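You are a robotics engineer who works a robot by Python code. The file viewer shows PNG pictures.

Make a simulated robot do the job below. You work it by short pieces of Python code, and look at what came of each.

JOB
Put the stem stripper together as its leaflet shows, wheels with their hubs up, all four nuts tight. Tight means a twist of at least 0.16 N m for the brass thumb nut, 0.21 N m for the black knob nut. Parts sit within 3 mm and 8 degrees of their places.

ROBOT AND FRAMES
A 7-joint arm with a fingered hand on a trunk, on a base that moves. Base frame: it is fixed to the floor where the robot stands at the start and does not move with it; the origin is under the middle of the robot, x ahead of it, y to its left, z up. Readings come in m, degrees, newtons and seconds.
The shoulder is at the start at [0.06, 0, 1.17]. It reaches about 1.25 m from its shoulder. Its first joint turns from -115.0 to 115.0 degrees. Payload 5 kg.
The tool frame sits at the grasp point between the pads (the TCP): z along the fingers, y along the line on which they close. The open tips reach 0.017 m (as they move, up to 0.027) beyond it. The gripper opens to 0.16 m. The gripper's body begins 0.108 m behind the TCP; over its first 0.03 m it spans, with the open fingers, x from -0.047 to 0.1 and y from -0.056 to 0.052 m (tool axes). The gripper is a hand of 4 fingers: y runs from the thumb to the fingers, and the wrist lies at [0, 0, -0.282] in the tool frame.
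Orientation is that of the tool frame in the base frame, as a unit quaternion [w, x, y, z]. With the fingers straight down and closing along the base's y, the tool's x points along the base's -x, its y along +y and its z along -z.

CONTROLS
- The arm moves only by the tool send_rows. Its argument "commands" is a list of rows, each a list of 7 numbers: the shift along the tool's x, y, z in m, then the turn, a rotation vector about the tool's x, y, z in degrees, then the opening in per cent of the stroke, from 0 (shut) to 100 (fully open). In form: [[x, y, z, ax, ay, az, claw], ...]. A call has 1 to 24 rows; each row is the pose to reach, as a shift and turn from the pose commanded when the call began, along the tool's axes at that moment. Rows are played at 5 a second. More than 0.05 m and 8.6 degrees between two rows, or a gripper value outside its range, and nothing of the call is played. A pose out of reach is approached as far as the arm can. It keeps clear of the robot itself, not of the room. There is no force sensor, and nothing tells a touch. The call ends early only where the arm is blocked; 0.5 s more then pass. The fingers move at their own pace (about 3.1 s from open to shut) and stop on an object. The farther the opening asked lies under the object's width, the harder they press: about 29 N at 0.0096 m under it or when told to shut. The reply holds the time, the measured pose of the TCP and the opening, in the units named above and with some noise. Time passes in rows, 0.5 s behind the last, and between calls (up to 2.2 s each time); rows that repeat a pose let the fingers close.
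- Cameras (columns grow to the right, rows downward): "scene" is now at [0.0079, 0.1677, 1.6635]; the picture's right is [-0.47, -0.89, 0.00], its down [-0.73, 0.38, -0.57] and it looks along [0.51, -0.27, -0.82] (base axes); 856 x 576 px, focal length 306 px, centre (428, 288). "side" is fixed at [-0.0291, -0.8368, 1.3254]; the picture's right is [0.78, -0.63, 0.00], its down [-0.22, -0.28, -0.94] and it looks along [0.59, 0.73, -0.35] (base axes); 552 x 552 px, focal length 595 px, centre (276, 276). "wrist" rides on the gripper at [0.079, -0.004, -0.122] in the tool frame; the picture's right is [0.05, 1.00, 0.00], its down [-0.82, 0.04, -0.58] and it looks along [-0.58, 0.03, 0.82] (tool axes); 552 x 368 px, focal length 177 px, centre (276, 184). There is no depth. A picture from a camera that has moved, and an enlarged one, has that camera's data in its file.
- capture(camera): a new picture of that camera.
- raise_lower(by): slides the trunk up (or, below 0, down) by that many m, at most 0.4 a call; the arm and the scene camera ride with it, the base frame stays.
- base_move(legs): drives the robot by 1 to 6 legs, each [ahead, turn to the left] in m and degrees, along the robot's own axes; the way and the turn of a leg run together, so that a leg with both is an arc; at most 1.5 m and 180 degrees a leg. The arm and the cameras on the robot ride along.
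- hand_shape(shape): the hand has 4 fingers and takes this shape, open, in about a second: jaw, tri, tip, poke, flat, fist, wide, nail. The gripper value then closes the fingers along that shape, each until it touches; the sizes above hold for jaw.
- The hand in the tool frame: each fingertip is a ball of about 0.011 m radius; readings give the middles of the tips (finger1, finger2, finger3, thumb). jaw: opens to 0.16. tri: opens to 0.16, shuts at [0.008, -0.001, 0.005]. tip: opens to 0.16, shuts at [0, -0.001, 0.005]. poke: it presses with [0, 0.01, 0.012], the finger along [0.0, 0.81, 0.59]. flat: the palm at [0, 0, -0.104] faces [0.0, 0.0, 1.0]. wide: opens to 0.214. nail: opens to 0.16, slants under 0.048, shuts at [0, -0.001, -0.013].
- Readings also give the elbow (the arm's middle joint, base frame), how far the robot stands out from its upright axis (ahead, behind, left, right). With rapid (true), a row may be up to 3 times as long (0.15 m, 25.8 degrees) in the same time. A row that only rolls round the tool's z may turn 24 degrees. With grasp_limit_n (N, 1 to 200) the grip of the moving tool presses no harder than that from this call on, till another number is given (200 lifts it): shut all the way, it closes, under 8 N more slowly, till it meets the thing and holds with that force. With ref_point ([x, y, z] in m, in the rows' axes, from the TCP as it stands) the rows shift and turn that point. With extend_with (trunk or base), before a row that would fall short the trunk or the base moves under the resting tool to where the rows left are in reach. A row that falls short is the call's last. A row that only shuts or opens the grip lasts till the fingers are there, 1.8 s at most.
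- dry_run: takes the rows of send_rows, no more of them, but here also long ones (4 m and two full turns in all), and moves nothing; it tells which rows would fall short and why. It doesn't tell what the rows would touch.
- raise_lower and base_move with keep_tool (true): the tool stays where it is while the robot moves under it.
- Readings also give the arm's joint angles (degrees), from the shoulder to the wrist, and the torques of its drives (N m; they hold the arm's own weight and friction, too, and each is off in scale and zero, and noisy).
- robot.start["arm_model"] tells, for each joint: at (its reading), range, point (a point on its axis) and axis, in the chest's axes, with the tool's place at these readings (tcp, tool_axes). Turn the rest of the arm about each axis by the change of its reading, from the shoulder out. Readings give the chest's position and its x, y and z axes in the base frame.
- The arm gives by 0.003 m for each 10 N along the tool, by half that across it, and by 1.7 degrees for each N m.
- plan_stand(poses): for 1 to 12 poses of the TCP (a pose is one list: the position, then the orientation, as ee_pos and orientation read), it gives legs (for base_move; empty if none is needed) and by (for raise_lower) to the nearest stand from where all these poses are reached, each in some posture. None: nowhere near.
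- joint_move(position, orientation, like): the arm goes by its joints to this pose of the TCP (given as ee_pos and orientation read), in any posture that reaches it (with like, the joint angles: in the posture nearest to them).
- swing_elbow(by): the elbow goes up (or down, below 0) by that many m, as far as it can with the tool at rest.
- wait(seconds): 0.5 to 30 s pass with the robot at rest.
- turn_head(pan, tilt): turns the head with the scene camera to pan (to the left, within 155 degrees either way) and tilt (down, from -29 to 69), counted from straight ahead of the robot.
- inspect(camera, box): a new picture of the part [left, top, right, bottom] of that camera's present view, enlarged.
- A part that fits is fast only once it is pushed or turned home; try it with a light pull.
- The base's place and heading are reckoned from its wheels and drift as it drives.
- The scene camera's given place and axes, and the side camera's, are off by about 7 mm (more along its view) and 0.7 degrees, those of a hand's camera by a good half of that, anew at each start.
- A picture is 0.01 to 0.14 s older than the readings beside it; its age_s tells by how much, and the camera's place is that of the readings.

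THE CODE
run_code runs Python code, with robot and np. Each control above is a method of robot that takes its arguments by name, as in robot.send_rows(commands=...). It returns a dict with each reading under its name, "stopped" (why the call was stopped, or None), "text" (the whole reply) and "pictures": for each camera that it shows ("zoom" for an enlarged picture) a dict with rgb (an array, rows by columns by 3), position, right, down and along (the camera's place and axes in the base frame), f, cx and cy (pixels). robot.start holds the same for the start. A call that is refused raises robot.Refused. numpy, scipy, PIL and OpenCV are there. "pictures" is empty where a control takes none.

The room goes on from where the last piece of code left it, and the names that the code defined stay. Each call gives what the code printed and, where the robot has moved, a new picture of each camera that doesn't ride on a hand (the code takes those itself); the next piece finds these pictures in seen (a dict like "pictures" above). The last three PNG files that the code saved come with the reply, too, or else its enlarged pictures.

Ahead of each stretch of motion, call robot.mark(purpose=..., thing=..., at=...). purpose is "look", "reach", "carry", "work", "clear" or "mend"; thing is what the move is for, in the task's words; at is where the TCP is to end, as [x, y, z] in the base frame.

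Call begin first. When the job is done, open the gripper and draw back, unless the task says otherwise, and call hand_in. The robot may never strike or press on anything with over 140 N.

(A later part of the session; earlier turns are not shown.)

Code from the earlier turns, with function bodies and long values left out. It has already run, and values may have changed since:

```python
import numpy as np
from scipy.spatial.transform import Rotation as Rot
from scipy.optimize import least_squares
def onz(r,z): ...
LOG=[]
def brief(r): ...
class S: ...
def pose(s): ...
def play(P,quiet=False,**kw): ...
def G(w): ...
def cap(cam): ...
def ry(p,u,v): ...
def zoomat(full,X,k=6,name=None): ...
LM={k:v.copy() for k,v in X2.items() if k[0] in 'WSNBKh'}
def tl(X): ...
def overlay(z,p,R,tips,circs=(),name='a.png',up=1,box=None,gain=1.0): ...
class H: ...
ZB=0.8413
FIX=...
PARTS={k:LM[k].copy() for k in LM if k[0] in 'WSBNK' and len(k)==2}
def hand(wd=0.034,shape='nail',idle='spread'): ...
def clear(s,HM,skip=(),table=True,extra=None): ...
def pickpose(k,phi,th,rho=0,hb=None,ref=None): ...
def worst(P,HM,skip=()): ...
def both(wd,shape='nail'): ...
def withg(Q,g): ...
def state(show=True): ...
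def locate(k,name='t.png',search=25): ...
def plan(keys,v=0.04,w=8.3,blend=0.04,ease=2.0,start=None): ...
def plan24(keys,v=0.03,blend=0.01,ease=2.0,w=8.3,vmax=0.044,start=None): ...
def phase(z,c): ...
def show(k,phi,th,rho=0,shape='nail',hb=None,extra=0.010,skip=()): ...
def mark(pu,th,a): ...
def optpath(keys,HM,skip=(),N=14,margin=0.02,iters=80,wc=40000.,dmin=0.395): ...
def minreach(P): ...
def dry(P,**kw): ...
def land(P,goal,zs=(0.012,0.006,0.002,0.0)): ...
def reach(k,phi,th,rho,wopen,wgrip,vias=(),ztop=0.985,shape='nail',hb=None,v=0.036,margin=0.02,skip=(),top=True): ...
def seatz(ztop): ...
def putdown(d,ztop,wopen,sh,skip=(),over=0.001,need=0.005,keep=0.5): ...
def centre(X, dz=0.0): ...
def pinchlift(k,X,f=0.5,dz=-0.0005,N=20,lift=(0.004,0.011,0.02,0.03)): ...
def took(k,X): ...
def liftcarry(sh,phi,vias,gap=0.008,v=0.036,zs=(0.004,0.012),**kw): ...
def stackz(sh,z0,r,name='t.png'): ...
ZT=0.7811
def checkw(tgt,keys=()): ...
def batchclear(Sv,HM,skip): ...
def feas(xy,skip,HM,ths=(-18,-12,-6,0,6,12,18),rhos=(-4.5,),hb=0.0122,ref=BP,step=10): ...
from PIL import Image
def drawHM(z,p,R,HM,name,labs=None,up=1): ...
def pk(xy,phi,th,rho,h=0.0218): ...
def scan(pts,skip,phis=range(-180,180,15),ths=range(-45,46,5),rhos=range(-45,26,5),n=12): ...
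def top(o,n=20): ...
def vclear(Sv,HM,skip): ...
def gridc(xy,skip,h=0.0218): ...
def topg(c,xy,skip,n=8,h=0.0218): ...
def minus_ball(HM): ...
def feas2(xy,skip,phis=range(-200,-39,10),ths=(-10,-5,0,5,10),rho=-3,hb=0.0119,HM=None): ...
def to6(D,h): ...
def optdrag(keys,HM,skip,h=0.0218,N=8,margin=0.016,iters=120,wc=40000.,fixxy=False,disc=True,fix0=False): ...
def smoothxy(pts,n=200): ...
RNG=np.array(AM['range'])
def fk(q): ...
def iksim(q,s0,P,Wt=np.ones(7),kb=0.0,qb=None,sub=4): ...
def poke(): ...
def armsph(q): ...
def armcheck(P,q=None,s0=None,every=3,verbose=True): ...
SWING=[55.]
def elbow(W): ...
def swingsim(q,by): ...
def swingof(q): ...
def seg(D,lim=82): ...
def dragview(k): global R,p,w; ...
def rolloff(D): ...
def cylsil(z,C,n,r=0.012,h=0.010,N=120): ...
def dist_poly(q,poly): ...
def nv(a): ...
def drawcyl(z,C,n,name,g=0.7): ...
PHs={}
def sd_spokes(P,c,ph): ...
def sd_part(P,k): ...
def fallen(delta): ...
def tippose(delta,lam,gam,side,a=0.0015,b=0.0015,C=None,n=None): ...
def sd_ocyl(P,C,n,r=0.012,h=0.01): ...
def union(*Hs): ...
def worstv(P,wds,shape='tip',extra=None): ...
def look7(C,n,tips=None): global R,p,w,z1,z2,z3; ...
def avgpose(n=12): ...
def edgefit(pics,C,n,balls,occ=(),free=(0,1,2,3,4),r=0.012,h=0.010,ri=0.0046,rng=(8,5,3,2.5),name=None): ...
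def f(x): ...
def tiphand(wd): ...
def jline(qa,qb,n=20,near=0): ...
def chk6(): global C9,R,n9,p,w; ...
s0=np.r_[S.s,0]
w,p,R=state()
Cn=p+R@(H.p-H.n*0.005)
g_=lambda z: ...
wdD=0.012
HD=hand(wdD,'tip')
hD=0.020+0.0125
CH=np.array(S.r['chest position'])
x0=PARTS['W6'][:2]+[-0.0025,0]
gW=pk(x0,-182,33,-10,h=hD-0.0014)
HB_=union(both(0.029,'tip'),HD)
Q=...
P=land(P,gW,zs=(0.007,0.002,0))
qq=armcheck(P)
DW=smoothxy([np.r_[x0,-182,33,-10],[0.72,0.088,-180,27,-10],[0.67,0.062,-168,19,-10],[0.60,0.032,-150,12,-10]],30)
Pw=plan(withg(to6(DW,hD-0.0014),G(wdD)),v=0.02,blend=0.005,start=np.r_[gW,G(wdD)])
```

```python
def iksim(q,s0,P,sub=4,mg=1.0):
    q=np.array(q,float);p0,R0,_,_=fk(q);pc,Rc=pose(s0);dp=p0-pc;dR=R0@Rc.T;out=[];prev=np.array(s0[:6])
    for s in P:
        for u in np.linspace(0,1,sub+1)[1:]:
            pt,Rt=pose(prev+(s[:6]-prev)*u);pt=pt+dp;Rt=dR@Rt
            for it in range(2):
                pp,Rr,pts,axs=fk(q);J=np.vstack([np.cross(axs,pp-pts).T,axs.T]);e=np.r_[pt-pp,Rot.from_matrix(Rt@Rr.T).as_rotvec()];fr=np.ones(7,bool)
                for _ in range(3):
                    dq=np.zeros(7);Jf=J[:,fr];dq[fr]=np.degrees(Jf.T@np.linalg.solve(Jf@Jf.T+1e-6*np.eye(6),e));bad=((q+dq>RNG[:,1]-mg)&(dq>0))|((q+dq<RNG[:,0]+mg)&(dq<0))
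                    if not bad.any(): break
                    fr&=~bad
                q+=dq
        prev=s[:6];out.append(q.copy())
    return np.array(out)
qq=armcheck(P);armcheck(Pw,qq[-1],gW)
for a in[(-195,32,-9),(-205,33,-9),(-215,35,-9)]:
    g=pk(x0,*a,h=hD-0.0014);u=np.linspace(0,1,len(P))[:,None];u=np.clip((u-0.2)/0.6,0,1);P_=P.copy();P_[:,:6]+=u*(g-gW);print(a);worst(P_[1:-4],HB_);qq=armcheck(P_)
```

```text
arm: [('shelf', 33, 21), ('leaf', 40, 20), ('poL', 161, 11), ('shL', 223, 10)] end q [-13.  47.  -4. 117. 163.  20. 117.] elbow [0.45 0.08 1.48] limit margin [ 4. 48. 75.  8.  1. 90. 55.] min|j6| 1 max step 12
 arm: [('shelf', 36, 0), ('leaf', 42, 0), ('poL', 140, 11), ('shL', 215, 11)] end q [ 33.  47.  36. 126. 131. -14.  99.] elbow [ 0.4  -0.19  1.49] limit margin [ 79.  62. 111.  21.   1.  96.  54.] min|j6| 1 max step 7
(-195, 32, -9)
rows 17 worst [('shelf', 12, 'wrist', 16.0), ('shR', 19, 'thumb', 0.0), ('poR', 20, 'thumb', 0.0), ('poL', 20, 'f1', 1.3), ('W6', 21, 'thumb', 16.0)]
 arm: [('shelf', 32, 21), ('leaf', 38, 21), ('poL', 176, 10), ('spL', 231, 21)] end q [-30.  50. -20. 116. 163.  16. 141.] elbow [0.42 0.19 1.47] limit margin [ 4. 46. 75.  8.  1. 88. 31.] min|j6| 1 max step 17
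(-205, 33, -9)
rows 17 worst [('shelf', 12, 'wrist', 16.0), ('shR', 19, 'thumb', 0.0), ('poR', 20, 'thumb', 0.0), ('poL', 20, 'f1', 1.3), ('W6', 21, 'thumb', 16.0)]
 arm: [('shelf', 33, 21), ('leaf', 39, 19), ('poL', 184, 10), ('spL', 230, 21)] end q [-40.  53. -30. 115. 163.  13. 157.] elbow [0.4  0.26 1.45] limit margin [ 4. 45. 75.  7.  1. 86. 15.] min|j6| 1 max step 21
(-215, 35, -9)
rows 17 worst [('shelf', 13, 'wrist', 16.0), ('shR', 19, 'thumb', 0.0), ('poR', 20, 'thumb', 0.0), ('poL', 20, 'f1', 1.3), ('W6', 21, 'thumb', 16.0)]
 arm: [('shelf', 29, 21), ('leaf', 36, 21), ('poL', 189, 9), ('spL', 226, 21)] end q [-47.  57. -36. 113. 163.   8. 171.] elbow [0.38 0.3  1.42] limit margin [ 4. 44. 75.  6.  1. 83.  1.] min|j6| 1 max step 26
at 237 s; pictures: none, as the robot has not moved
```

```python
mark('reach','wheel under the shelf',gW)
r=play(P[:-3])
e=np.array(r['ee_pos'])-S.s[:3]
if np.abs(e).max()<0.0025: r=play(P[-3:])
def wview(k,top=0.02,rad=0.016):
    global w,p,R
    w,p,R=state();Xb=p+R@np.array(S.r['fingertips'][3]);print('ball',Xb,'h',Xb[2]-ZT);c=np.r_[Xb[:2],ZT+top];cs=[(c,rad)]
    z=zoomat(w,Xb,k=2.5);overlay(z,p,R,[],circs=cs,name='b.png',gain=1.3)
    z=zoomat(cap('scene'),Xb,k=10);overlay(z,p,R,[],circs=cs,name='a.png',gain=1.3)
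wview('W6')
```

```text
t 242.5 stopped None pos [0.7652, 0.1324, 0.8311] q [0.285, -0.01, 0.955, 0.08] w 0.0126
 tips [[0.0293, 0.1253, -0.0151], [-0.0009, 0.0162, 0.0059], [-0.0299, 0.1254, -0.0155], [0.0, -0.0191, 0.0039]]
 j [-14.0, 45.8, -5.9, 117.9, 158.3, 19.3, 122.8] tq [-2.34, -44.64, 1.27, -9.6, 0.32, 1.04, -0.35] chest 1.1765 elbow [0.4368, 0.0894, 1.4894]
 err mm [ 0.5311 -0.8468 -1.1416] deg [ 0.0937 -0.1021  0.2499]
t 243.6 stopped None pos [0.7641, 0.133, 0.8188] q [0.285, -0.011, 0.955, 0.079] w 0.0125
 tips [[0.0293, 0.1253, -0.0151], [-0.0009, 0.0162, 0.0059], [-0.0299, 0.1254, -0.0155], [0.0, -0.0185, 0.0039]]
 j [-17.3, 47.5, -9.7, 117.7, 154.9, 21.5, 128.1] tq [-2.54, -42.64, 0.39, -7.76, 0.33, 0.4, -0.32] chest 1.1763 elbow [0.4422, 0.1124, 1.4791]
 err mm [-0.5689 -0.2468  0.5584] deg [-0.0484 -0.1121  0.3269]
cmd [   0.7647    0.1332    0.8182 -182.       33.      -10.    ] read-cmd mm [ 0.2 -0.3  3. ] deg [ 0.09 -0.27  0.27]
ball [0.7681 0.1155 0.8138] h 0.03269707673724931
at 244 s; pictures: scene, side, b.png, a.png
```

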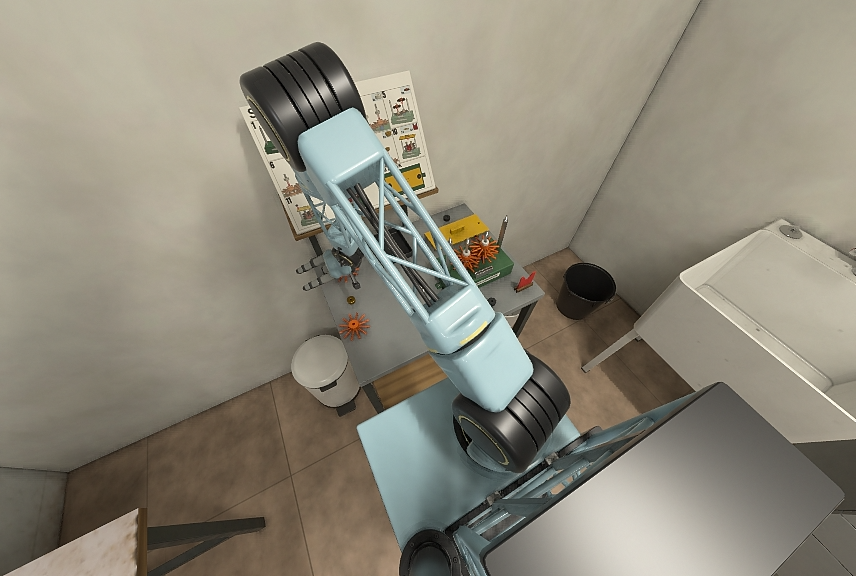

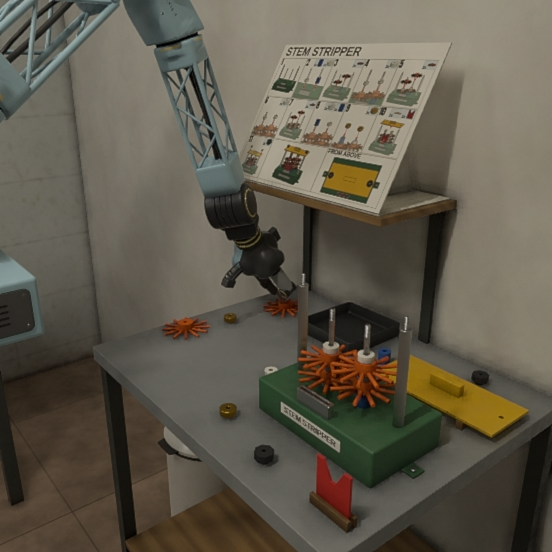

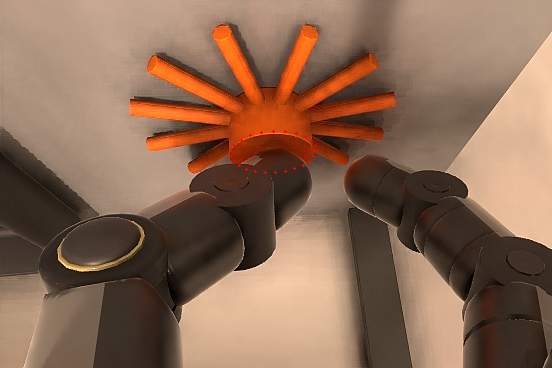

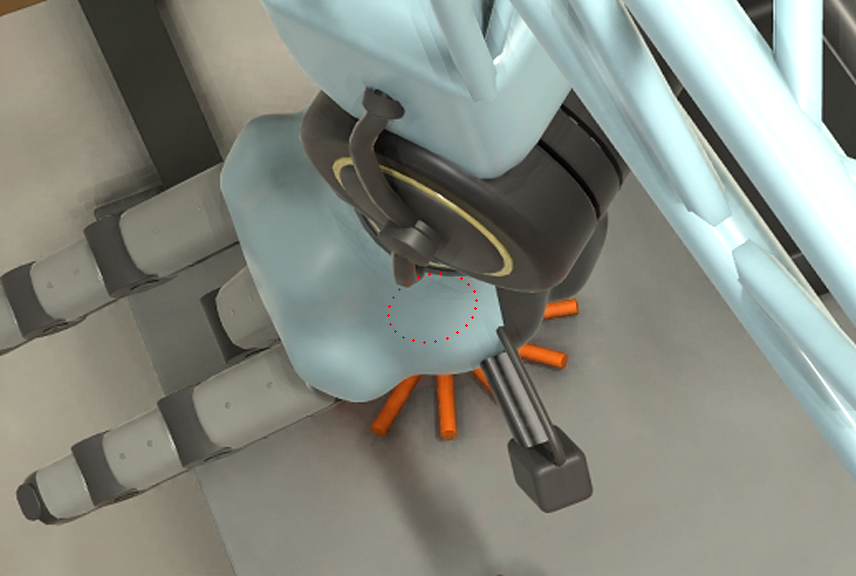

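```python
Pw=plan(withg(to6(DW[1:],hD-0.0016),G(wdD)),v=0.019,blend=0.005,ease=2.5);armcheck(Pw)
mark('carry','wheel, slid out from under the shelf',Pw[-1])
r=play(Pw);wview('W6')
```

```text
arm: [('shelf', 37, 0), ('leaf', 43, 0), ('poL', 137, 12), ('shL', 212, 12)] end q [ 38.  50.  42. 126. 119. -17. 109.] elbow [ 0.39 -0.23  1.47] limit margin [ 74.  61. 105.  21.   9.  94.  41.] min|j6| 0 max step 9
t 246.8 stopped None pos [0.592, 0.0468, 0.8216] q [0.083, -0.266, 0.954, 0.108] w 0.0125
 tips [[0.0293, 0.1253, -0.0151], [-0.0009, 0.0162, 0.0059], [-0.0299, 0.1254, -0.0155], [0.0005, -0.0199, 0.0042]]
 j [38.1, 49.9, 41.7, 126.4, 117.8, -17.5, 110.1] tq [-1.24, -33.38, 8.58, -2.13, 0.74, -1.45, -0.27] chest 1.1755 elbow [0.3936, -0.2276, 1.4739]
 err mm [2.207  0.1165 2.5536] deg [-0.1444 -0.6276  0.0185]
cmd [   0.5898    0.0467    0.819  -150.       12.      -10.    ] read-cmd mm [ 3.7 -0.5  2.8] deg [-0.1  -0.55  0.16]
ball [0.6022 0.0307 0.813 ] h 0.031930998715776426
at 247 s; pictures: scene, side, b.png, a.png
```

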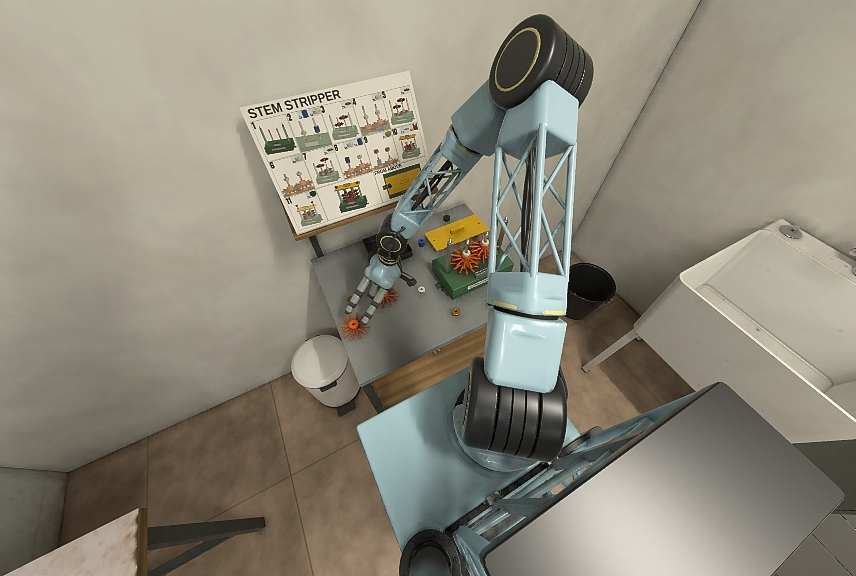

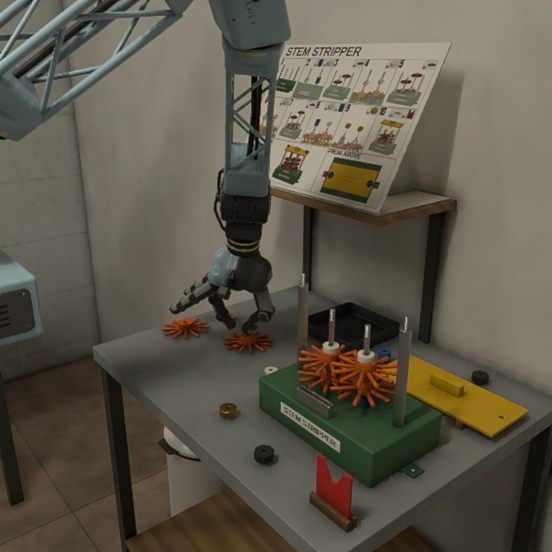

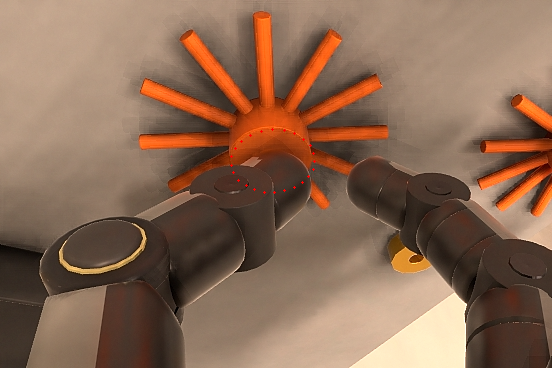

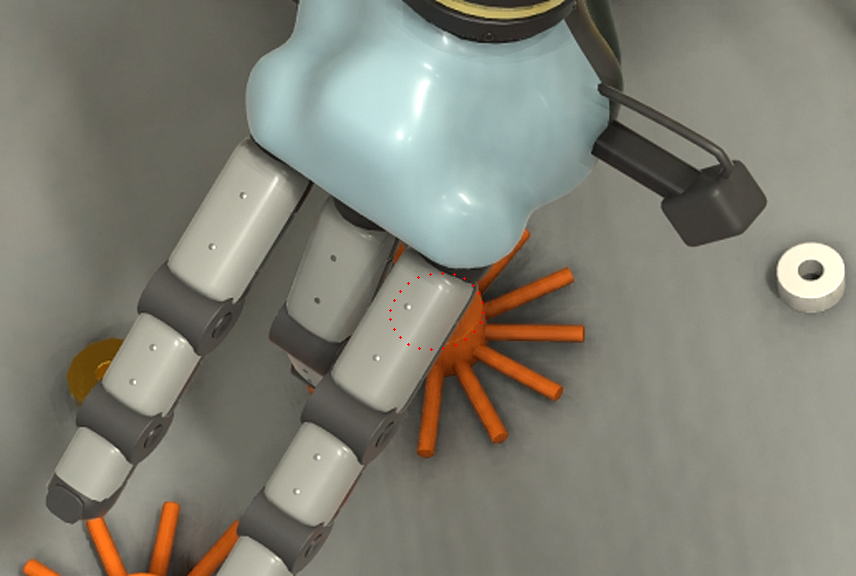

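```python
c0=np.array([0.602,0.031,0.8011]);z=zoomat(cap('scene'),c0,k=10)
tp=np.array([onz(ry(z,u,v),ZT+0.006)[:2] for u,v in ((572,274),(584,333),(559,395),(501,439),(426,455))]);
z=zoomat(w,p+R@np.array(S.r['fingertips'][3]),k=2.5)
tw=np.array([onz(ry(z,u,v),ZT+0.006)[:2] for u,v in ((139,142),(143,86),(186,35),(263,16),(336,33),(378,80),(388,132))])
def f(x): 
    a=np.radians(x[2]+30*np.arange(12));T=x[:2]+0.0503*np.c_[np.cos(a),np.sin(a)];return np.concatenate([t-T[np.linalg.norm(T-t,axis=1).argmin()] for t in tw])*1000
s=min((least_squares(f,[0.602,0.031,a]) for a in(0,10,20)),key=lambda s:s.cost);print(s.x,np.round(s.fun,1))
PARTS['W6']=np.r_[s.x[:2],0.8011];ph6=s.x[2]%30;PHs.pop('W6',None);SWING[0]=35
for phi in ph6+15+30*np.arange(-6,-2):
    print(round(phi,1));show('W6',phi,3,-1.5)
```

```text
[ 0.6015  0.0292 30.8236] [-0.9  0.1 -0.5  1.2  0.   0.7  0.6  0.8  0.2 -0.5  0.7 -1.5 -0.1 -0.8]
-164.2
W6 -164.17638634400112 3 -1.5 spread [(-4.7, 'W1', 'f1'), (14.3, 'table', 'f1'), (19.6, 'N1', 'f3'), (42.4, 'shelf', 'wrist')]
W6 -164.17638634400112 3 -1.5 relaxed [(-13.4, 'W1', 'f1'), (-1.3, 'table', 'f1'), (7.2, 'N1', 'f3'), (42.4, 'shelf', 'wrist')]
-134.2
W6 -134.17638634400112 3 -1.5 spread [(0.9, 'W1', 'f3'), (14.3, 'table', 'f1'), (36.1, 'shelf', 'wrist'), (43.4, 'leaf', 'wrist')]
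W6 -134.17638634400112 3 -1.5 relaxed [(-10.2, 'W1', 'f3'), (-1.3, 'table', 'f1'), (36.1, 'shelf', 'wrist'), (43.4, 'leaf', 'wrist')]
-104.2
W6 -104.17638634400112 3 -1.5 spread [(14.3, 'table', 'f1'), (28.3, 'shelf', 'wrist'), (32.6, 'W1', 'f3'), (35.7, 'leaf', 'wrist')]
W6 -104.17638634400112 3 -1.5 relaxed [(-1.3, 'table', 'f1'), (23.2, 'W1', 'f3'), (28.3, 'shelf', 'wrist'), (35.7, 'leaf', 'wrist')]
-74.2
W6 -74.17638634400112 3 -1.5 spread [(14.3, 'table', 'f1'), (21.0, 'shelf', 'wrist'), (28.6, 'leaf', 'wrist'), (49.4, 'tray', 'thumb')]
W6 -74.17638634400112 3 -1.5 relaxed [(-1.3, 'table', 'f1'), (21.0, 'shelf', 'wrist'), (28.6, 'leaf', 'wrist'), (49.4, 'tray', 'thumb')]
at 247 s; pictures: 971_zoom.png, 972_zoom.png
```

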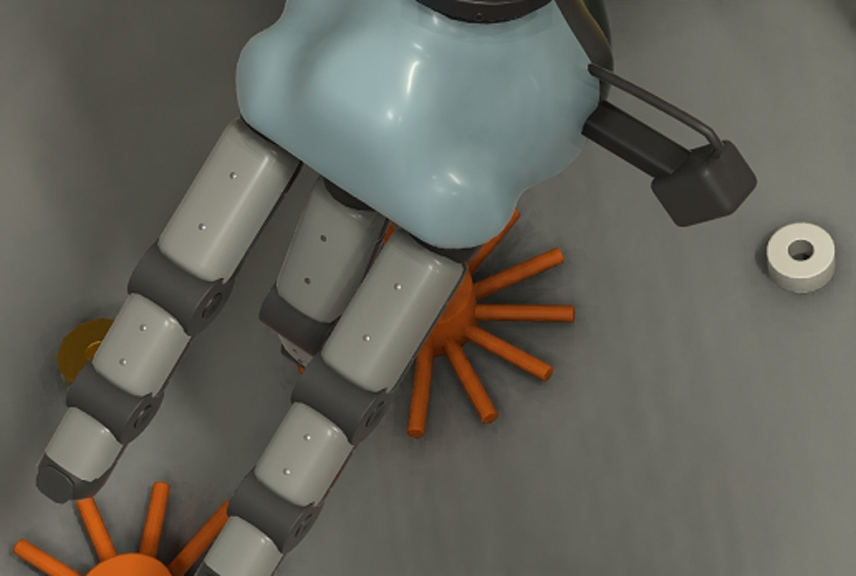

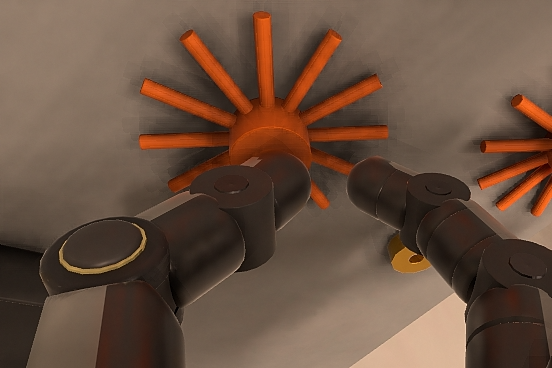

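```python
goal=pickpose('W6',-104.2,3,-1.5);up=goal+[0,0,0.06,0,0,0];S.ep=np.zeros(3);S.eR=np.eye(3)
P=plan(np.array([np.r_[S.s+[0,0,0.012,0,0,0],G(wdD)],np.r_[up,G(0.08)]]),v=0.02,blend=0.008,ease=1.3);worst(P[1:],both(0.04,'tip'));armcheck(P)
mark('reach','wheel',goal);r=play(P)
r=robot.hand_shape(shape='nail');LOG.append(r);S.r=r;S.g=100;brief(r)
w,p,R=state();X=locate('W6');PARTS['W6']=X;print(phase(zoomat(w,X,2.5),X))
```

```text
rows 7 worst [('W6', 11, 'thumb', 0.0), ('shelf', 39, 'wrist', 5.3), ('W1', 42, 'f3', 0.0), ('leaf', 43, 'wrist', 4.3), ('table', 52, 'f1', 0.0)]
 arm: [('shelf', 67, 5), ('leaf', 70, 5), ('poL', 143, 0), ('shL', 217, 0)] end q [ 41.  53.  53. 122. 115. -41.  71.] elbow [ 0.4  -0.24  1.45] limit margin [70. 68. 94. 20. 44. 74. 63.] min|j6| 18 max step 8
t 248.9 stopped None pos [0.5998, 0.0307, 0.8486] q [0.014, -0.615, 0.788, 0.027] w 0.0583
 tips [[0.0293, 0.1253, -0.0151], [-0.0001, 0.0395, 0.0073], [-0.0299, 0.1254, -0.0155], [-0.0004, -0.0426, 0.0035]]
 j [40.7, 53.5, 52.7, 121.5, 115.0, -40.9, 70.3] tq [-2.32, -39.81, 14.09, -7.22, 0.15, -0.05, -0.36] chest 1.1755 elbow [0.3957, -0.2472, 1.4514]
 err mm [-0.3755  0.4662  0.846 ] deg [ 0.1519 -0.086   0.0983]
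t 249.9 stopped None pos [0.5999, 0.0308, 0.8484] q [0.013, -0.615, 0.788, 0.027] w 0.1594
 tips [[0.0293, 0.1253, -0.0151], [-0.0006, 0.0897, 0.007], [-0.0299, 0.1254, -0.0155], [0.0001, -0.0879, 0.0065]]
 j [40.7, 53.5, 52.7, 121.5, 115.0, -40.9, 70.4] tq [-1.95, -39.48, 14.43, -7.3, 0.24, -0.16, -0.36] chest 1.1755 elbow [0.3957, -0.2472, 1.4514]
cmd [   0.6002    0.0302    0.8478 -104.2       3.       -1.5   ] read-cmd mm [ 0.3 -0.2 -0.8] deg [ 0.07 -0.15 -0.15]
W6 [0.6015 0.0287 0.8011] moved mm [-0.  -0.5  0. ] q 0.94 scale [0.9717 0.9977]
(np.float64(-0.0572540797433754), np.float64(0.2884283787612811))
at 250 s; pictures: scene, side, t.png
```

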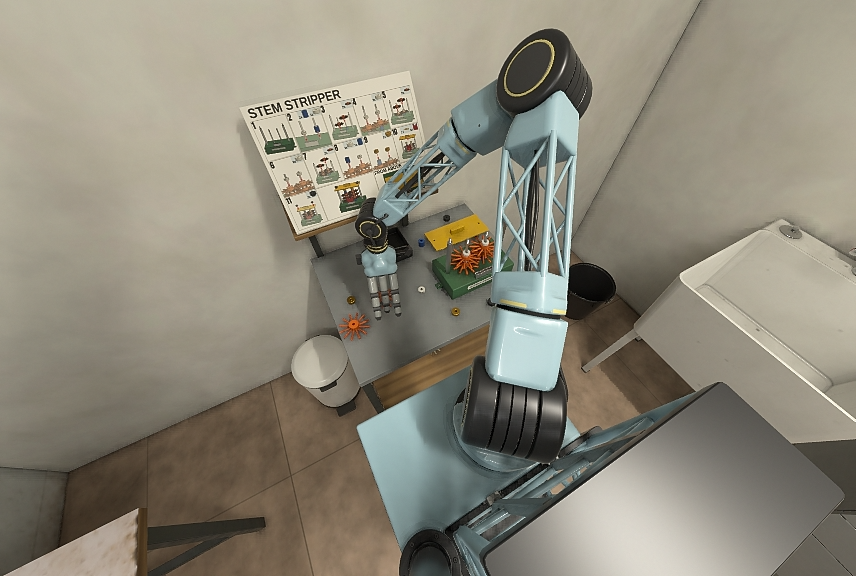

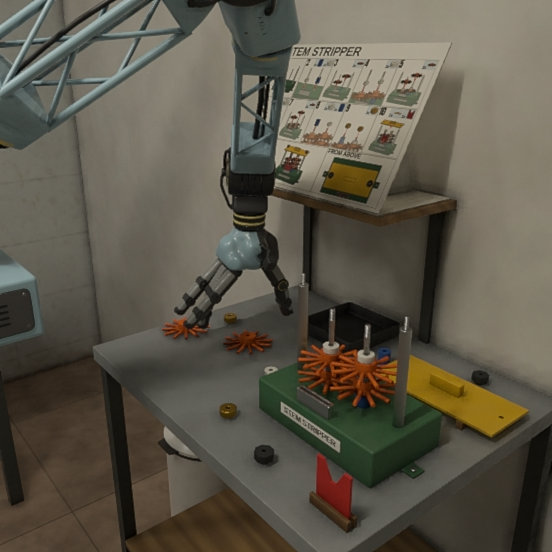

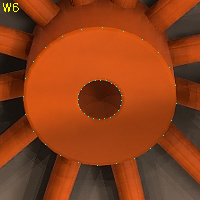

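```python
goal=pickpose('W6',-104.8,3,-1.5);mark('reach','wheel',goal)
n=13;P=np.array([np.r_[S.s+(goal+[0,0,0.028,0,0,0]-S.s)*(u*u*(3-2*u)*0.5+0.5*u),G(0.042)] for u in np.linspace(0,1,n+1)[1:]])
P=land(P,goal,zs=(0.022,0.014,0.007,0.002,0));r=play(P,grasp_limit_n=20)
w,p,R=state();X=locate('W6');c=centre(X);print('hub top in tool',tl(X))
```

```text
t 254.0 stopped None pos [0.6002, 0.0299, 0.7873] q [0.014, -0.611, 0.791, 0.026] w 0.0406
 tips [[0.0293, 0.1253, -0.0151], [0.0002, 0.0321, -0.0126], [-0.0298, 0.1243, -0.0144], [-0.0005, -0.0323, -0.0147]]
 j [37.3, 58.1, 47.0, 120.4, 107.9, -37.2, 75.6] tq [-1.89, -41.05, 14.02, -5.73, 0.16, -0.08, -0.37] chest 1.1754 elbow [0.4283, -0.2399, 1.4168]
 err mm [ 0.054   0.1418 -0.454 ] deg [ 0.0575 -0.1403  0.1242]
cmd [   0.6001    0.0298    0.7878 -104.8       3.       -1.5   ] read-cmd mm [-0.3 -0.2  0.7] deg [ 0.09 -0.19 -0.1 ]
W6 [0.6022 0.0295 0.8011] moved mm [0.8 0.8 0. ] q 0.82 scale [0.967  0.9915]
shift mm [0.94 0.91 0.  ]
hub top in tool [-0.0011 -0.0019 -0.013 ]
at 254 s; pictures: scene, side, t.png
```

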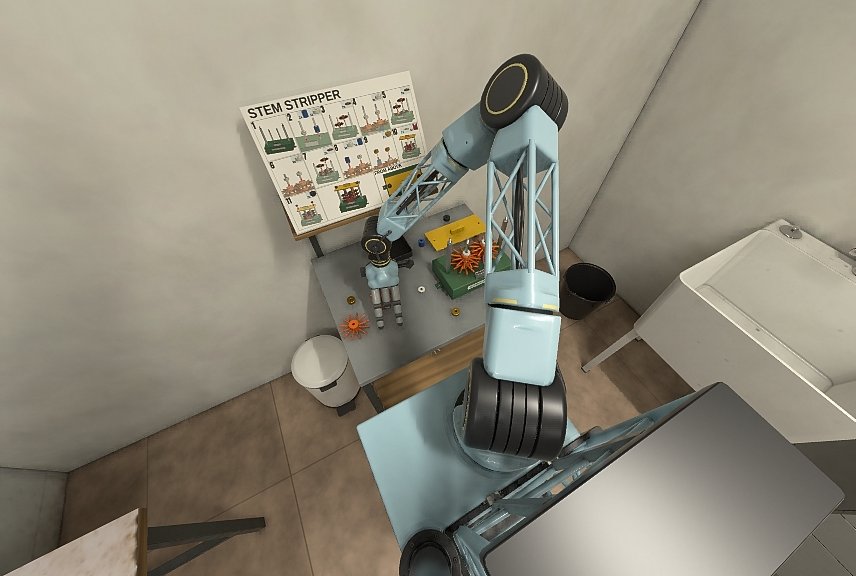

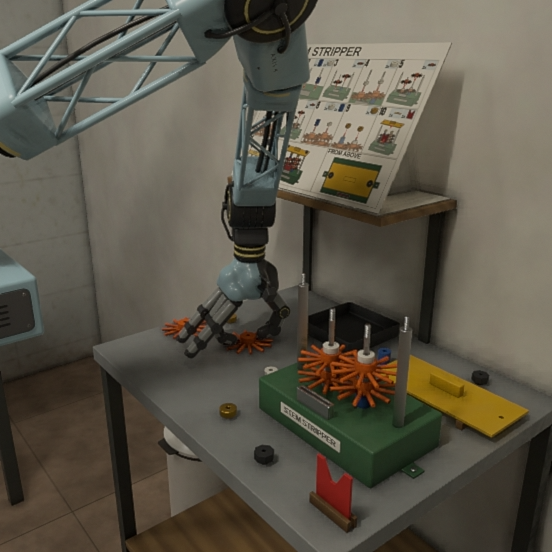

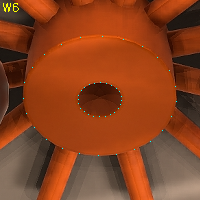

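```python
c[:2]=S.s[:2]+0.75*(c[:2]-S.s[:2]);c0=c.copy();c[6]=0;c2=c-[0,0,0.0006,0,0,0,0]
r=play(np.array([c0,c,c2,c2]),grasp_limit_n=20)
w,p,R=state();X=locate('W6');print('hub top in tool',tl(X))
```

```text
t 256.0 stopped None pos [0.5997, 0.0303, 0.7869] q [0.012, -0.611, 0.791, 0.027] w 0.0238
 tips [[0.0307, 0.107, -0.0015], [-0.0003, 0.021, -0.0117], [-0.0316, 0.1023, 0.0005], [0.0003, -0.0259, -0.0141]]
 j [37.1, 58.3, 47.1, 120.2, 108.2, -37.5, 75.5] tq [-1.37, -41.03, 14.15, -6.78, -0.05, -0.04, -0.43] chest 1.1755 elbow [0.4313, -0.24, 1.4148]
 err mm [-1.1512 -0.1429 -0.254 ] deg [0.0084 0.1111 0.1317]
cmd [   0.6009    0.0304    0.7872 -104.8       3.       -1.5   ] read-cmd mm [-1.1  0.2  1.2] deg [ 0.18  0.02 -0.05]
W6 [0.6016 0.03   0.8011] moved mm [0.1 1.3 0. ] q 0.73 scale [0.9723 0.9918]
hub top in tool [-0.0005 -0.001  -0.0134]
at 256 s; pictures: scene, side, t.png
```

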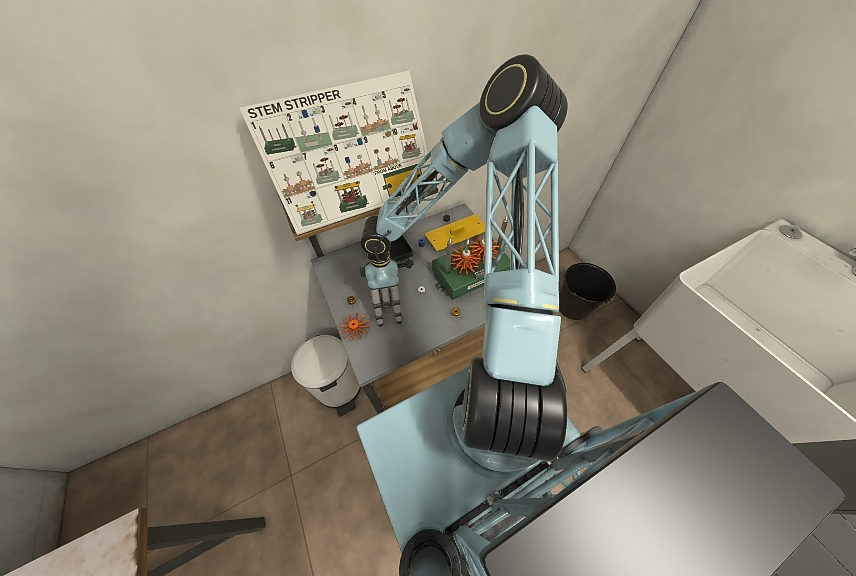

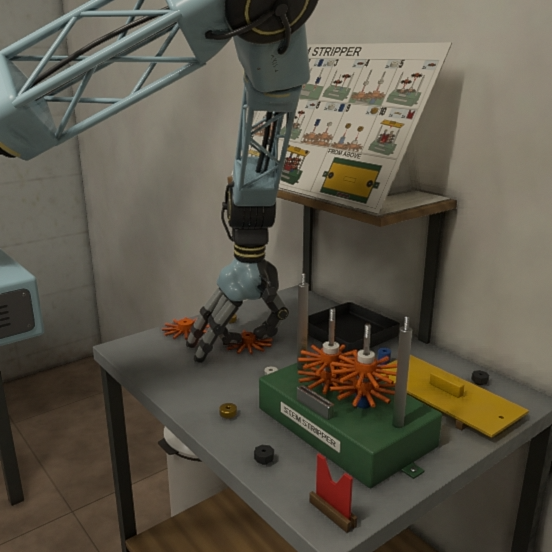

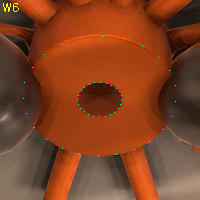

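```python
took('W6',X);SWING[0]=45;CH=np.array(S.r['chest position'])
goal,P=liftcarry('shL',-105,[[0.57,-0.03,0.97,-105,3,-1.5],[0.54,-0.15,1.06,-105,3,-1.5]],gap=0.009,zs=(0,0.0008,0.005,0.013));armcheck(P);print(len(P))
if dry(P):
    mark('carry','wheel onto the left shaft',goal);r=play(P)
    d,n=checkw(LM['shL'],['poR','shR','K1','K2','hR','N2'])
```

```text
rows 13 worst [('poL', 17, 'part', 11.7), ('table', 20, 'f1', 0.0), ('shelf', 22, 'thumb', 7.3), ('W1', 28, 'f3', 0.0), ('leaf', 31, 'thumb', 8.0)]
 arm: [('shelf', 44, 0), ('leaf', 50, 0), ('poL', 148, 0), ('shL', 221, 0)] end q [ 80.  47.  69. 118. 129. -56.  31.] elbow [ 0.16 -0.37  1.5 ] limit margin [30. 59. 74. 24. 30. 55. 96.] min|j6| 38 max step 4
21
21 rows; min reach 0.537 ; every row is in reach
t 260.6 stopped None pos [0.5493, -0.2567, 0.9871] q [0.012, -0.608, 0.793, 0.026] w 0.0237
 tips [[0.0301, 0.0951, 0.0044], [-0.0003, 0.021, -0.0117], [-0.0301, 0.0987, 0.0033], [0.0003, -0.0259, -0.0141]]
 j [80.0, 47.0, 68.3, 117.8, 129.0, -55.8, 31.1] tq [-2.15, -36.3, 15.14, -10.58, 0.17, -0.27, -0.36] chest 1.1757 elbow [0.1646, -0.3632, 1.5055]
 err mm [-0.4103 -0.0252 -0.8817] deg [-0.2673  0.0298 -0.0856]
cmd [   0.5497   -0.2567    0.988  -105.        3.171    -1.5704] read-cmd mm [-0.6  0.4 -0.3] deg [-0.07 -0.   -0.31]
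pose fix mm [0.63 0.16 0.2 ] deg [-0.   -0.07  0.08] res [-0.1  0.  -0.2  0.6  0.1 -0.5] ['K1', 'K2', 'N2']
top [ 0.5512 -0.2572  1.002 ] miss [0.17 0.17] in tool [-0.0002 -0.0009 -0.0141] tilt [-0.2  0.8] sc [ 0.0052 -0.0028] inl 0.98
bottom - target mm [-0.11 -0.05  9.69]
spokes [33, 33] rms 0.13 shift [-0.03 -0.27 -0.42] tilt [0.22 0.5 ] phase 1.6 h 0.014413819733581463
wheel bottom - target [-0.04 -0.16  9.69] arm err [0.34 0.36 0.03]
at 261 s; pictures: scene, side, a.png
```

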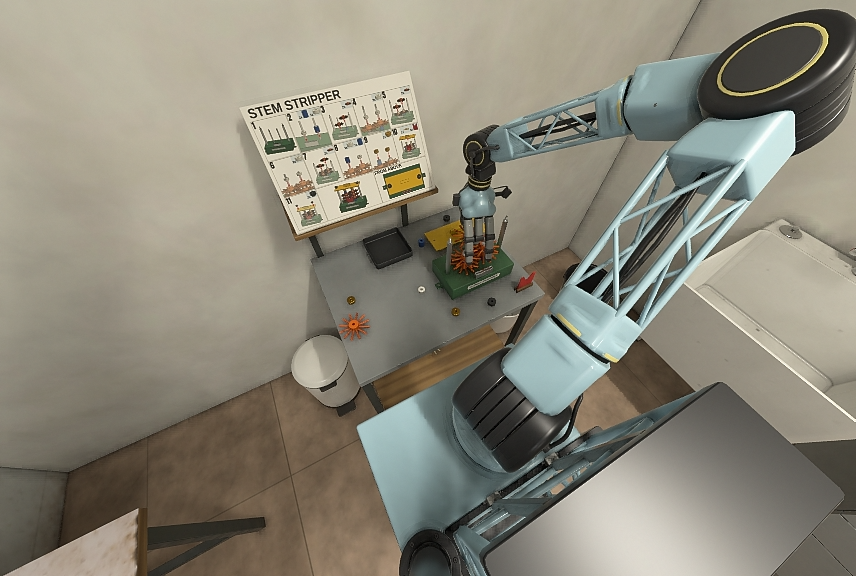

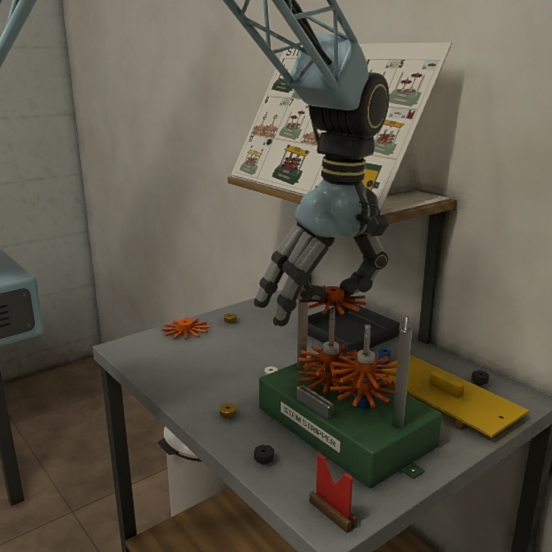

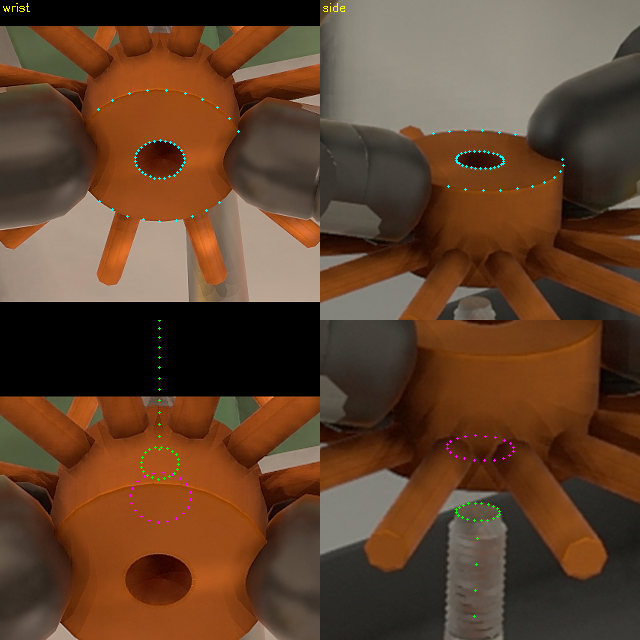

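```python
r=putdown(d,ZB+0.090,0.042,'shL')
stackz('shL',ZB+0.090,0.016)
for phi in(-105.4,-75.4,-135.4,-165.4):
    for th in(-4,4): show('W1',phi,th,-1.5)
```

```text
lowest 0.8739817114637568 [(np.float64(0.004900138742566007), 'shL', np.str_('palm')), (np.float64(0.009064232129526272), 'poL', np.str_('palm'))]
seat at 0.9172869405781635 end 0.9182869405781635
t 264.4 stopped None pos [0.5485, -0.256, 0.9192] q [0.012, -0.608, 0.793, 0.026] w 0.0418
 tips [[0.0299, 0.1238, -0.0142], [-0.0002, 0.0319, -0.0121], [-0.03, 0.124, -0.0139], [0.0002, -0.0335, -0.014]]
 j [75.7, 51.1, 61.4, 118.8, 122.7, -50.4, 35.0] tq [-1.96, -38.02, 15.24, -9.1, 0.22, -0.22, -0.38] chest 1.1757 elbow [0.1956, -0.3817, 1.474]
 err mm [-1.4207  0.3369  0.9131] deg [-0.2673  0.0298 -0.0856]
shL top above base 89.7 mm lateral 0.19 q 0.76 [0.9927]
W1 -105.4 -4 -1.5 spread [(16.3, 'N1', 'thumb'), (17.3, 'table', 'f3'), (83.1, 'shelf', 'wrist'), (90.0, 'leaf', 'wrist')]
W1 -105.4 -4 -1.5 relaxed [(0.1, 'table', 'f3'), (16.3, 'N1', 'thumb'), (83.1, 'shelf', 'wrist'), (90.0, 'leaf', 'wrist')]
W1 -105.4 4 -1.5 spread [(13.8, 'table', 'f1'), (16.4, 'N1', 'thumb'), (93.1, 'shelf', 'wrist'), (99.9, 'leaf', 'wrist')]
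W1 -105.4 4 -1.5 relaxed [(-1.8, 'table', 'f1'), (16.4, 'N1', 'thumb'), (93.1, 'shelf', 'wrist'), (99.9, 'leaf', 'wrist')]
W1 -75.4 -4 -1.5 spread [(13.8, 'table', 'f3'), (25.0, 'N1', 'thumb'), (92.8, 'shelf', 'wrist'), (99.7, 'leaf', 'wrist')]
W1 -75.4 -4 -1.5 relaxed [(-1.8, 'table', 'f3'), (25.0, 'N1', 'thumb'), (92.8, 'shelf', 'wrist'), (99.7, 'leaf', 'wrist')]
W1 -75.4 4 -1.5 spread [(13.8, 'table', 'f1'), (24.1, 'N1', 'thumb'), (83.4, 'shelf', 'wrist'), (90.3, 'leaf', 'wrist')]
W1 -75.4 4 -1.5 relaxed [(-1.8, 'table', 'f1'), (24.1, 'N1', 'thumb'), (83.4, 'shelf', 'wrist'), (90.3, 'leaf', 'wrist')]
W1 -135.4 -4 -1.5 spread [(24.3, 'table', 'f1'), (26.2, 'N1', 'thumb'), (76.3, 'shelf', 'wrist'), (83.2, 'leaf', 'wrist')]
W1 -135.4 -4 -1.5 relaxed [(2.4, 'table', 'f1'), (26.2, 'N1', 'thumb'), (76.3, 'shelf', 'wrist'), (83.2, 'leaf', 'wrist')]
W1 -135.4 4 -1.5 spread [(20.8, 'table', 'f1'), (27.1, 'N1', 'thumb'), (103.0, 'shelf', 'wrist'), (109.8, 'leaf', 'wrist')]
W1 -135.4 4 -1.5 relaxed [(-1.5, 'table', 'f1'), (27.1, 'N1', 'thumb'), (103.0, 'shelf', 'wrist'), (109.8, 'leaf', 'wrist')]
W1 -165.4 -4 -1.5 spread [(55.2, 'table', 'f1'), (57.0, 'N1', 'thumb'), (74.1, 'shelf', 'wrist'), (81.1, 'leaf', 'wrist')]
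W1 -165.4 -4 -1.5 relaxed [(33.5, 'table', 'f1'), (57.0, 'N1', 'thumb'), (74.1, 'shelf', 'wrist'), (81.1, 'leaf', 'wrist')]
W1 -165.4 4 -1.5 spread [(50.4, 'table', 'f1'), (57.8, 'N1', 'thumb'), (110.4, 'shelf', 'wrist'), (117.2, 'leaf', 'wrist')]
W1 -165.4 4 -1.5 relaxed [(32.1, 'table', 'f1'), (57.8, 'N1', 'thumb'), (110.4, 'shelf', 'wrist'), (117.2, 'leaf', 'wrist')]
at 264 s; pictures: scene, side, t.png
```

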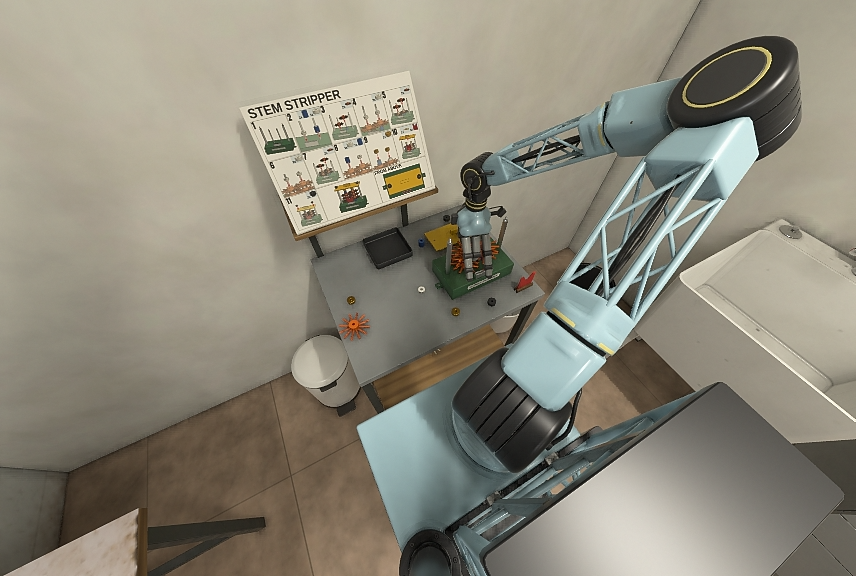

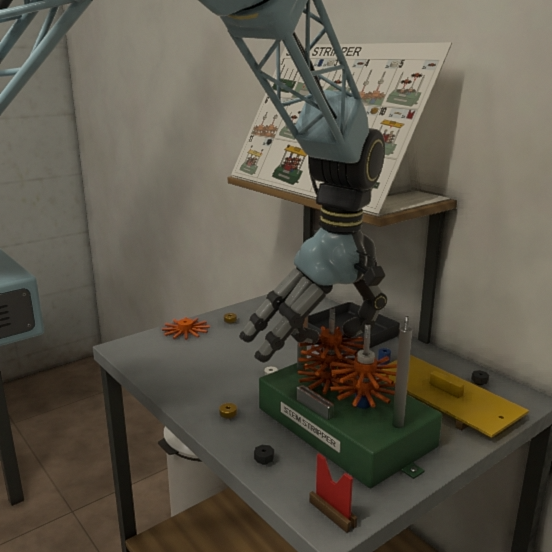

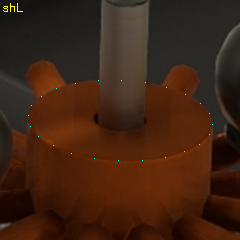

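```python
goal,P=reach('W1',-105.4,-3,-1.5,0.042,0.042,vias=[[0.53,-0.2,1.04,-105,0,-1.5],[0.53,0.0,0.97,-105,-3,-1.5]]);armcheck(P)
if dry(P):
    mark('reach','wheel',goal);r=play(P)
    w,p,R=state();X=locate('W1');c=centre(X);print('hub top in tool',tl(X),phase(zoomat(w,X,2.5),X))
```

```text
rows 17 worst [('W6', 8, 'thumb', 0.0), ('W1', 15, 'thumb', 16.0), ('shL', 16, 'thumb', 0.0), ('poL', 18, 'f2', 3.3), ('table', 21, 'f3', 16.0)]
 arm: [('shelf', 93, 20), ('leaf', 99, 20), ('poL', 191, 0), ('poR', 200, 0)] end q [ 18.  56.  45. 124. 106. -40.  98.] elbow [ 0.48 -0.11  1.43] limit margin [33. 60. 76. 18. 33. 60. 74.] min|j6| 40 max step 6
21 rows; min reach 0.494 ; every row is in reach
t 269.0 stopped None pos [0.537, 0.1637, 0.7861] q [-0.027, -0.607, 0.794, -0.004] w 0.0418
 tips [[0.03, 0.1242, -0.0153], [-0.0002, 0.0319, -0.0121], [-0.03, 0.1242, -0.0148], [0.0002, -0.0335, -0.014]]
 j [18.4, 56.1, 45.3, 123.8, 106.3, -39.8, 97.4] tq [-2.51, -40.64, 13.03, -5.26, 0.17, -0.15, -0.37] chest 1.1757 elbow [0.4783, -0.1072, 1.4307]
 err mm [ 0.4095 -0.266  -1.654 ] deg [ 0.2582 -0.0534  0.23  ]
cmd [   0.5366    0.164     0.7878 -105.4      -3.       -1.5   ] read-cmd mm [0.5 1.3 0.7] deg [0.26 0.05 0.22]
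W1 [0.5384 0.1637 0.8012] moved mm [ 0.2 -0.5  0. ] q 0.83 scale [0.9709 0.9971]
shift mm [-0.11 -1.14  0.  ]
hub top in tool [ 0.0011 -0.0014 -0.0131] (np.float64(0.5504323124954592), np.float64(0.22996091140671285))
at 269 s; pictures: scene, side, t.png
```

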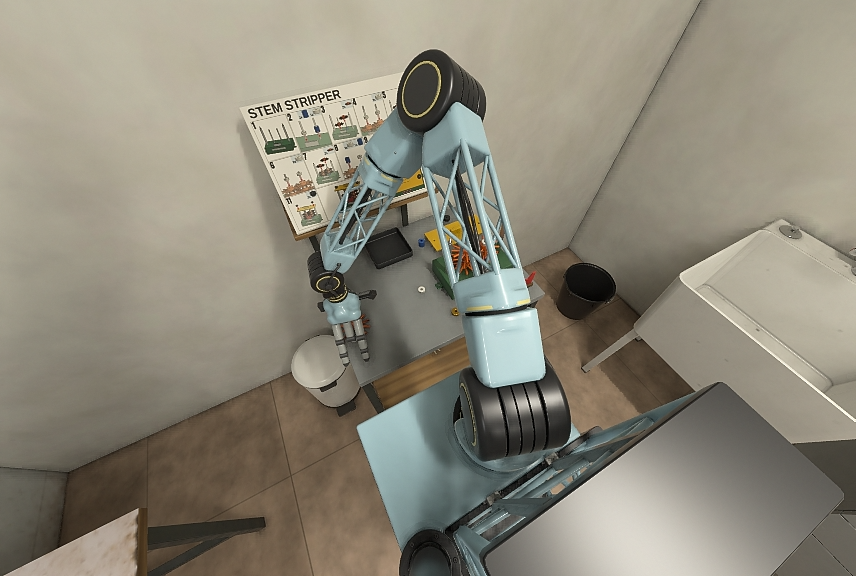

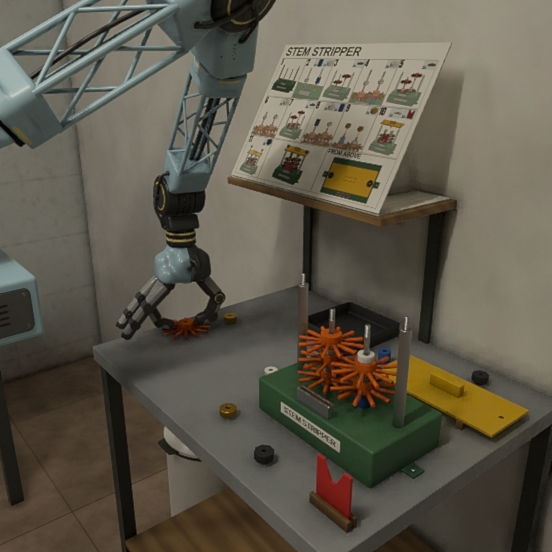

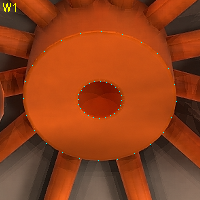

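```python
c[:2]=S.s[:2]+0.6*(c[:2]-S.s[:2]);c[6]=0;c2=c-[0,0,0.0006,0,0,0,0]
r=play(np.array([c,c2,c2]),grasp_limit_n=20)
w,p,R=state();X=locate('W1');print('hub top in tool',tl(X))
```

```text
t 271.1 stopped None pos [0.5347, 0.1636, 0.7867] q [-0.028, -0.607, 0.794, -0.001] w 0.0243
 tips [[0.0304, 0.1021, 0.0005], [-0.0004, 0.0215, -0.0125], [-0.0298, 0.1037, 0.0002], [0.0003, -0.0252, -0.0151]]
 j [18.5, 56.2, 45.3, 123.8, 106.4, -39.7, 97.1] tq [-1.07, -39.96, 12.25, -6.43, -0.23, -0.66, -0.41] chest 1.1757 elbow [0.4805, -0.1076, 1.4295]
 err mm [-1.8229  0.3157 -0.454 ] deg [0.4622 0.2459 0.2195]
cmd [   0.5365    0.1633    0.7872 -105.4      -3.       -1.5   ] read-cmd mm [-0.3  1.   0.9] deg [0.36 0.21 0.16]
W1 [0.5374 0.1641 0.8012] moved mm [-0.8 -0.1  0. ] q 0.74 scale [0.9769 1.0062]
hub top in tool [ 0.     -0.0005 -0.0136]
at 271 s; pictures: scene, side, t.png
```

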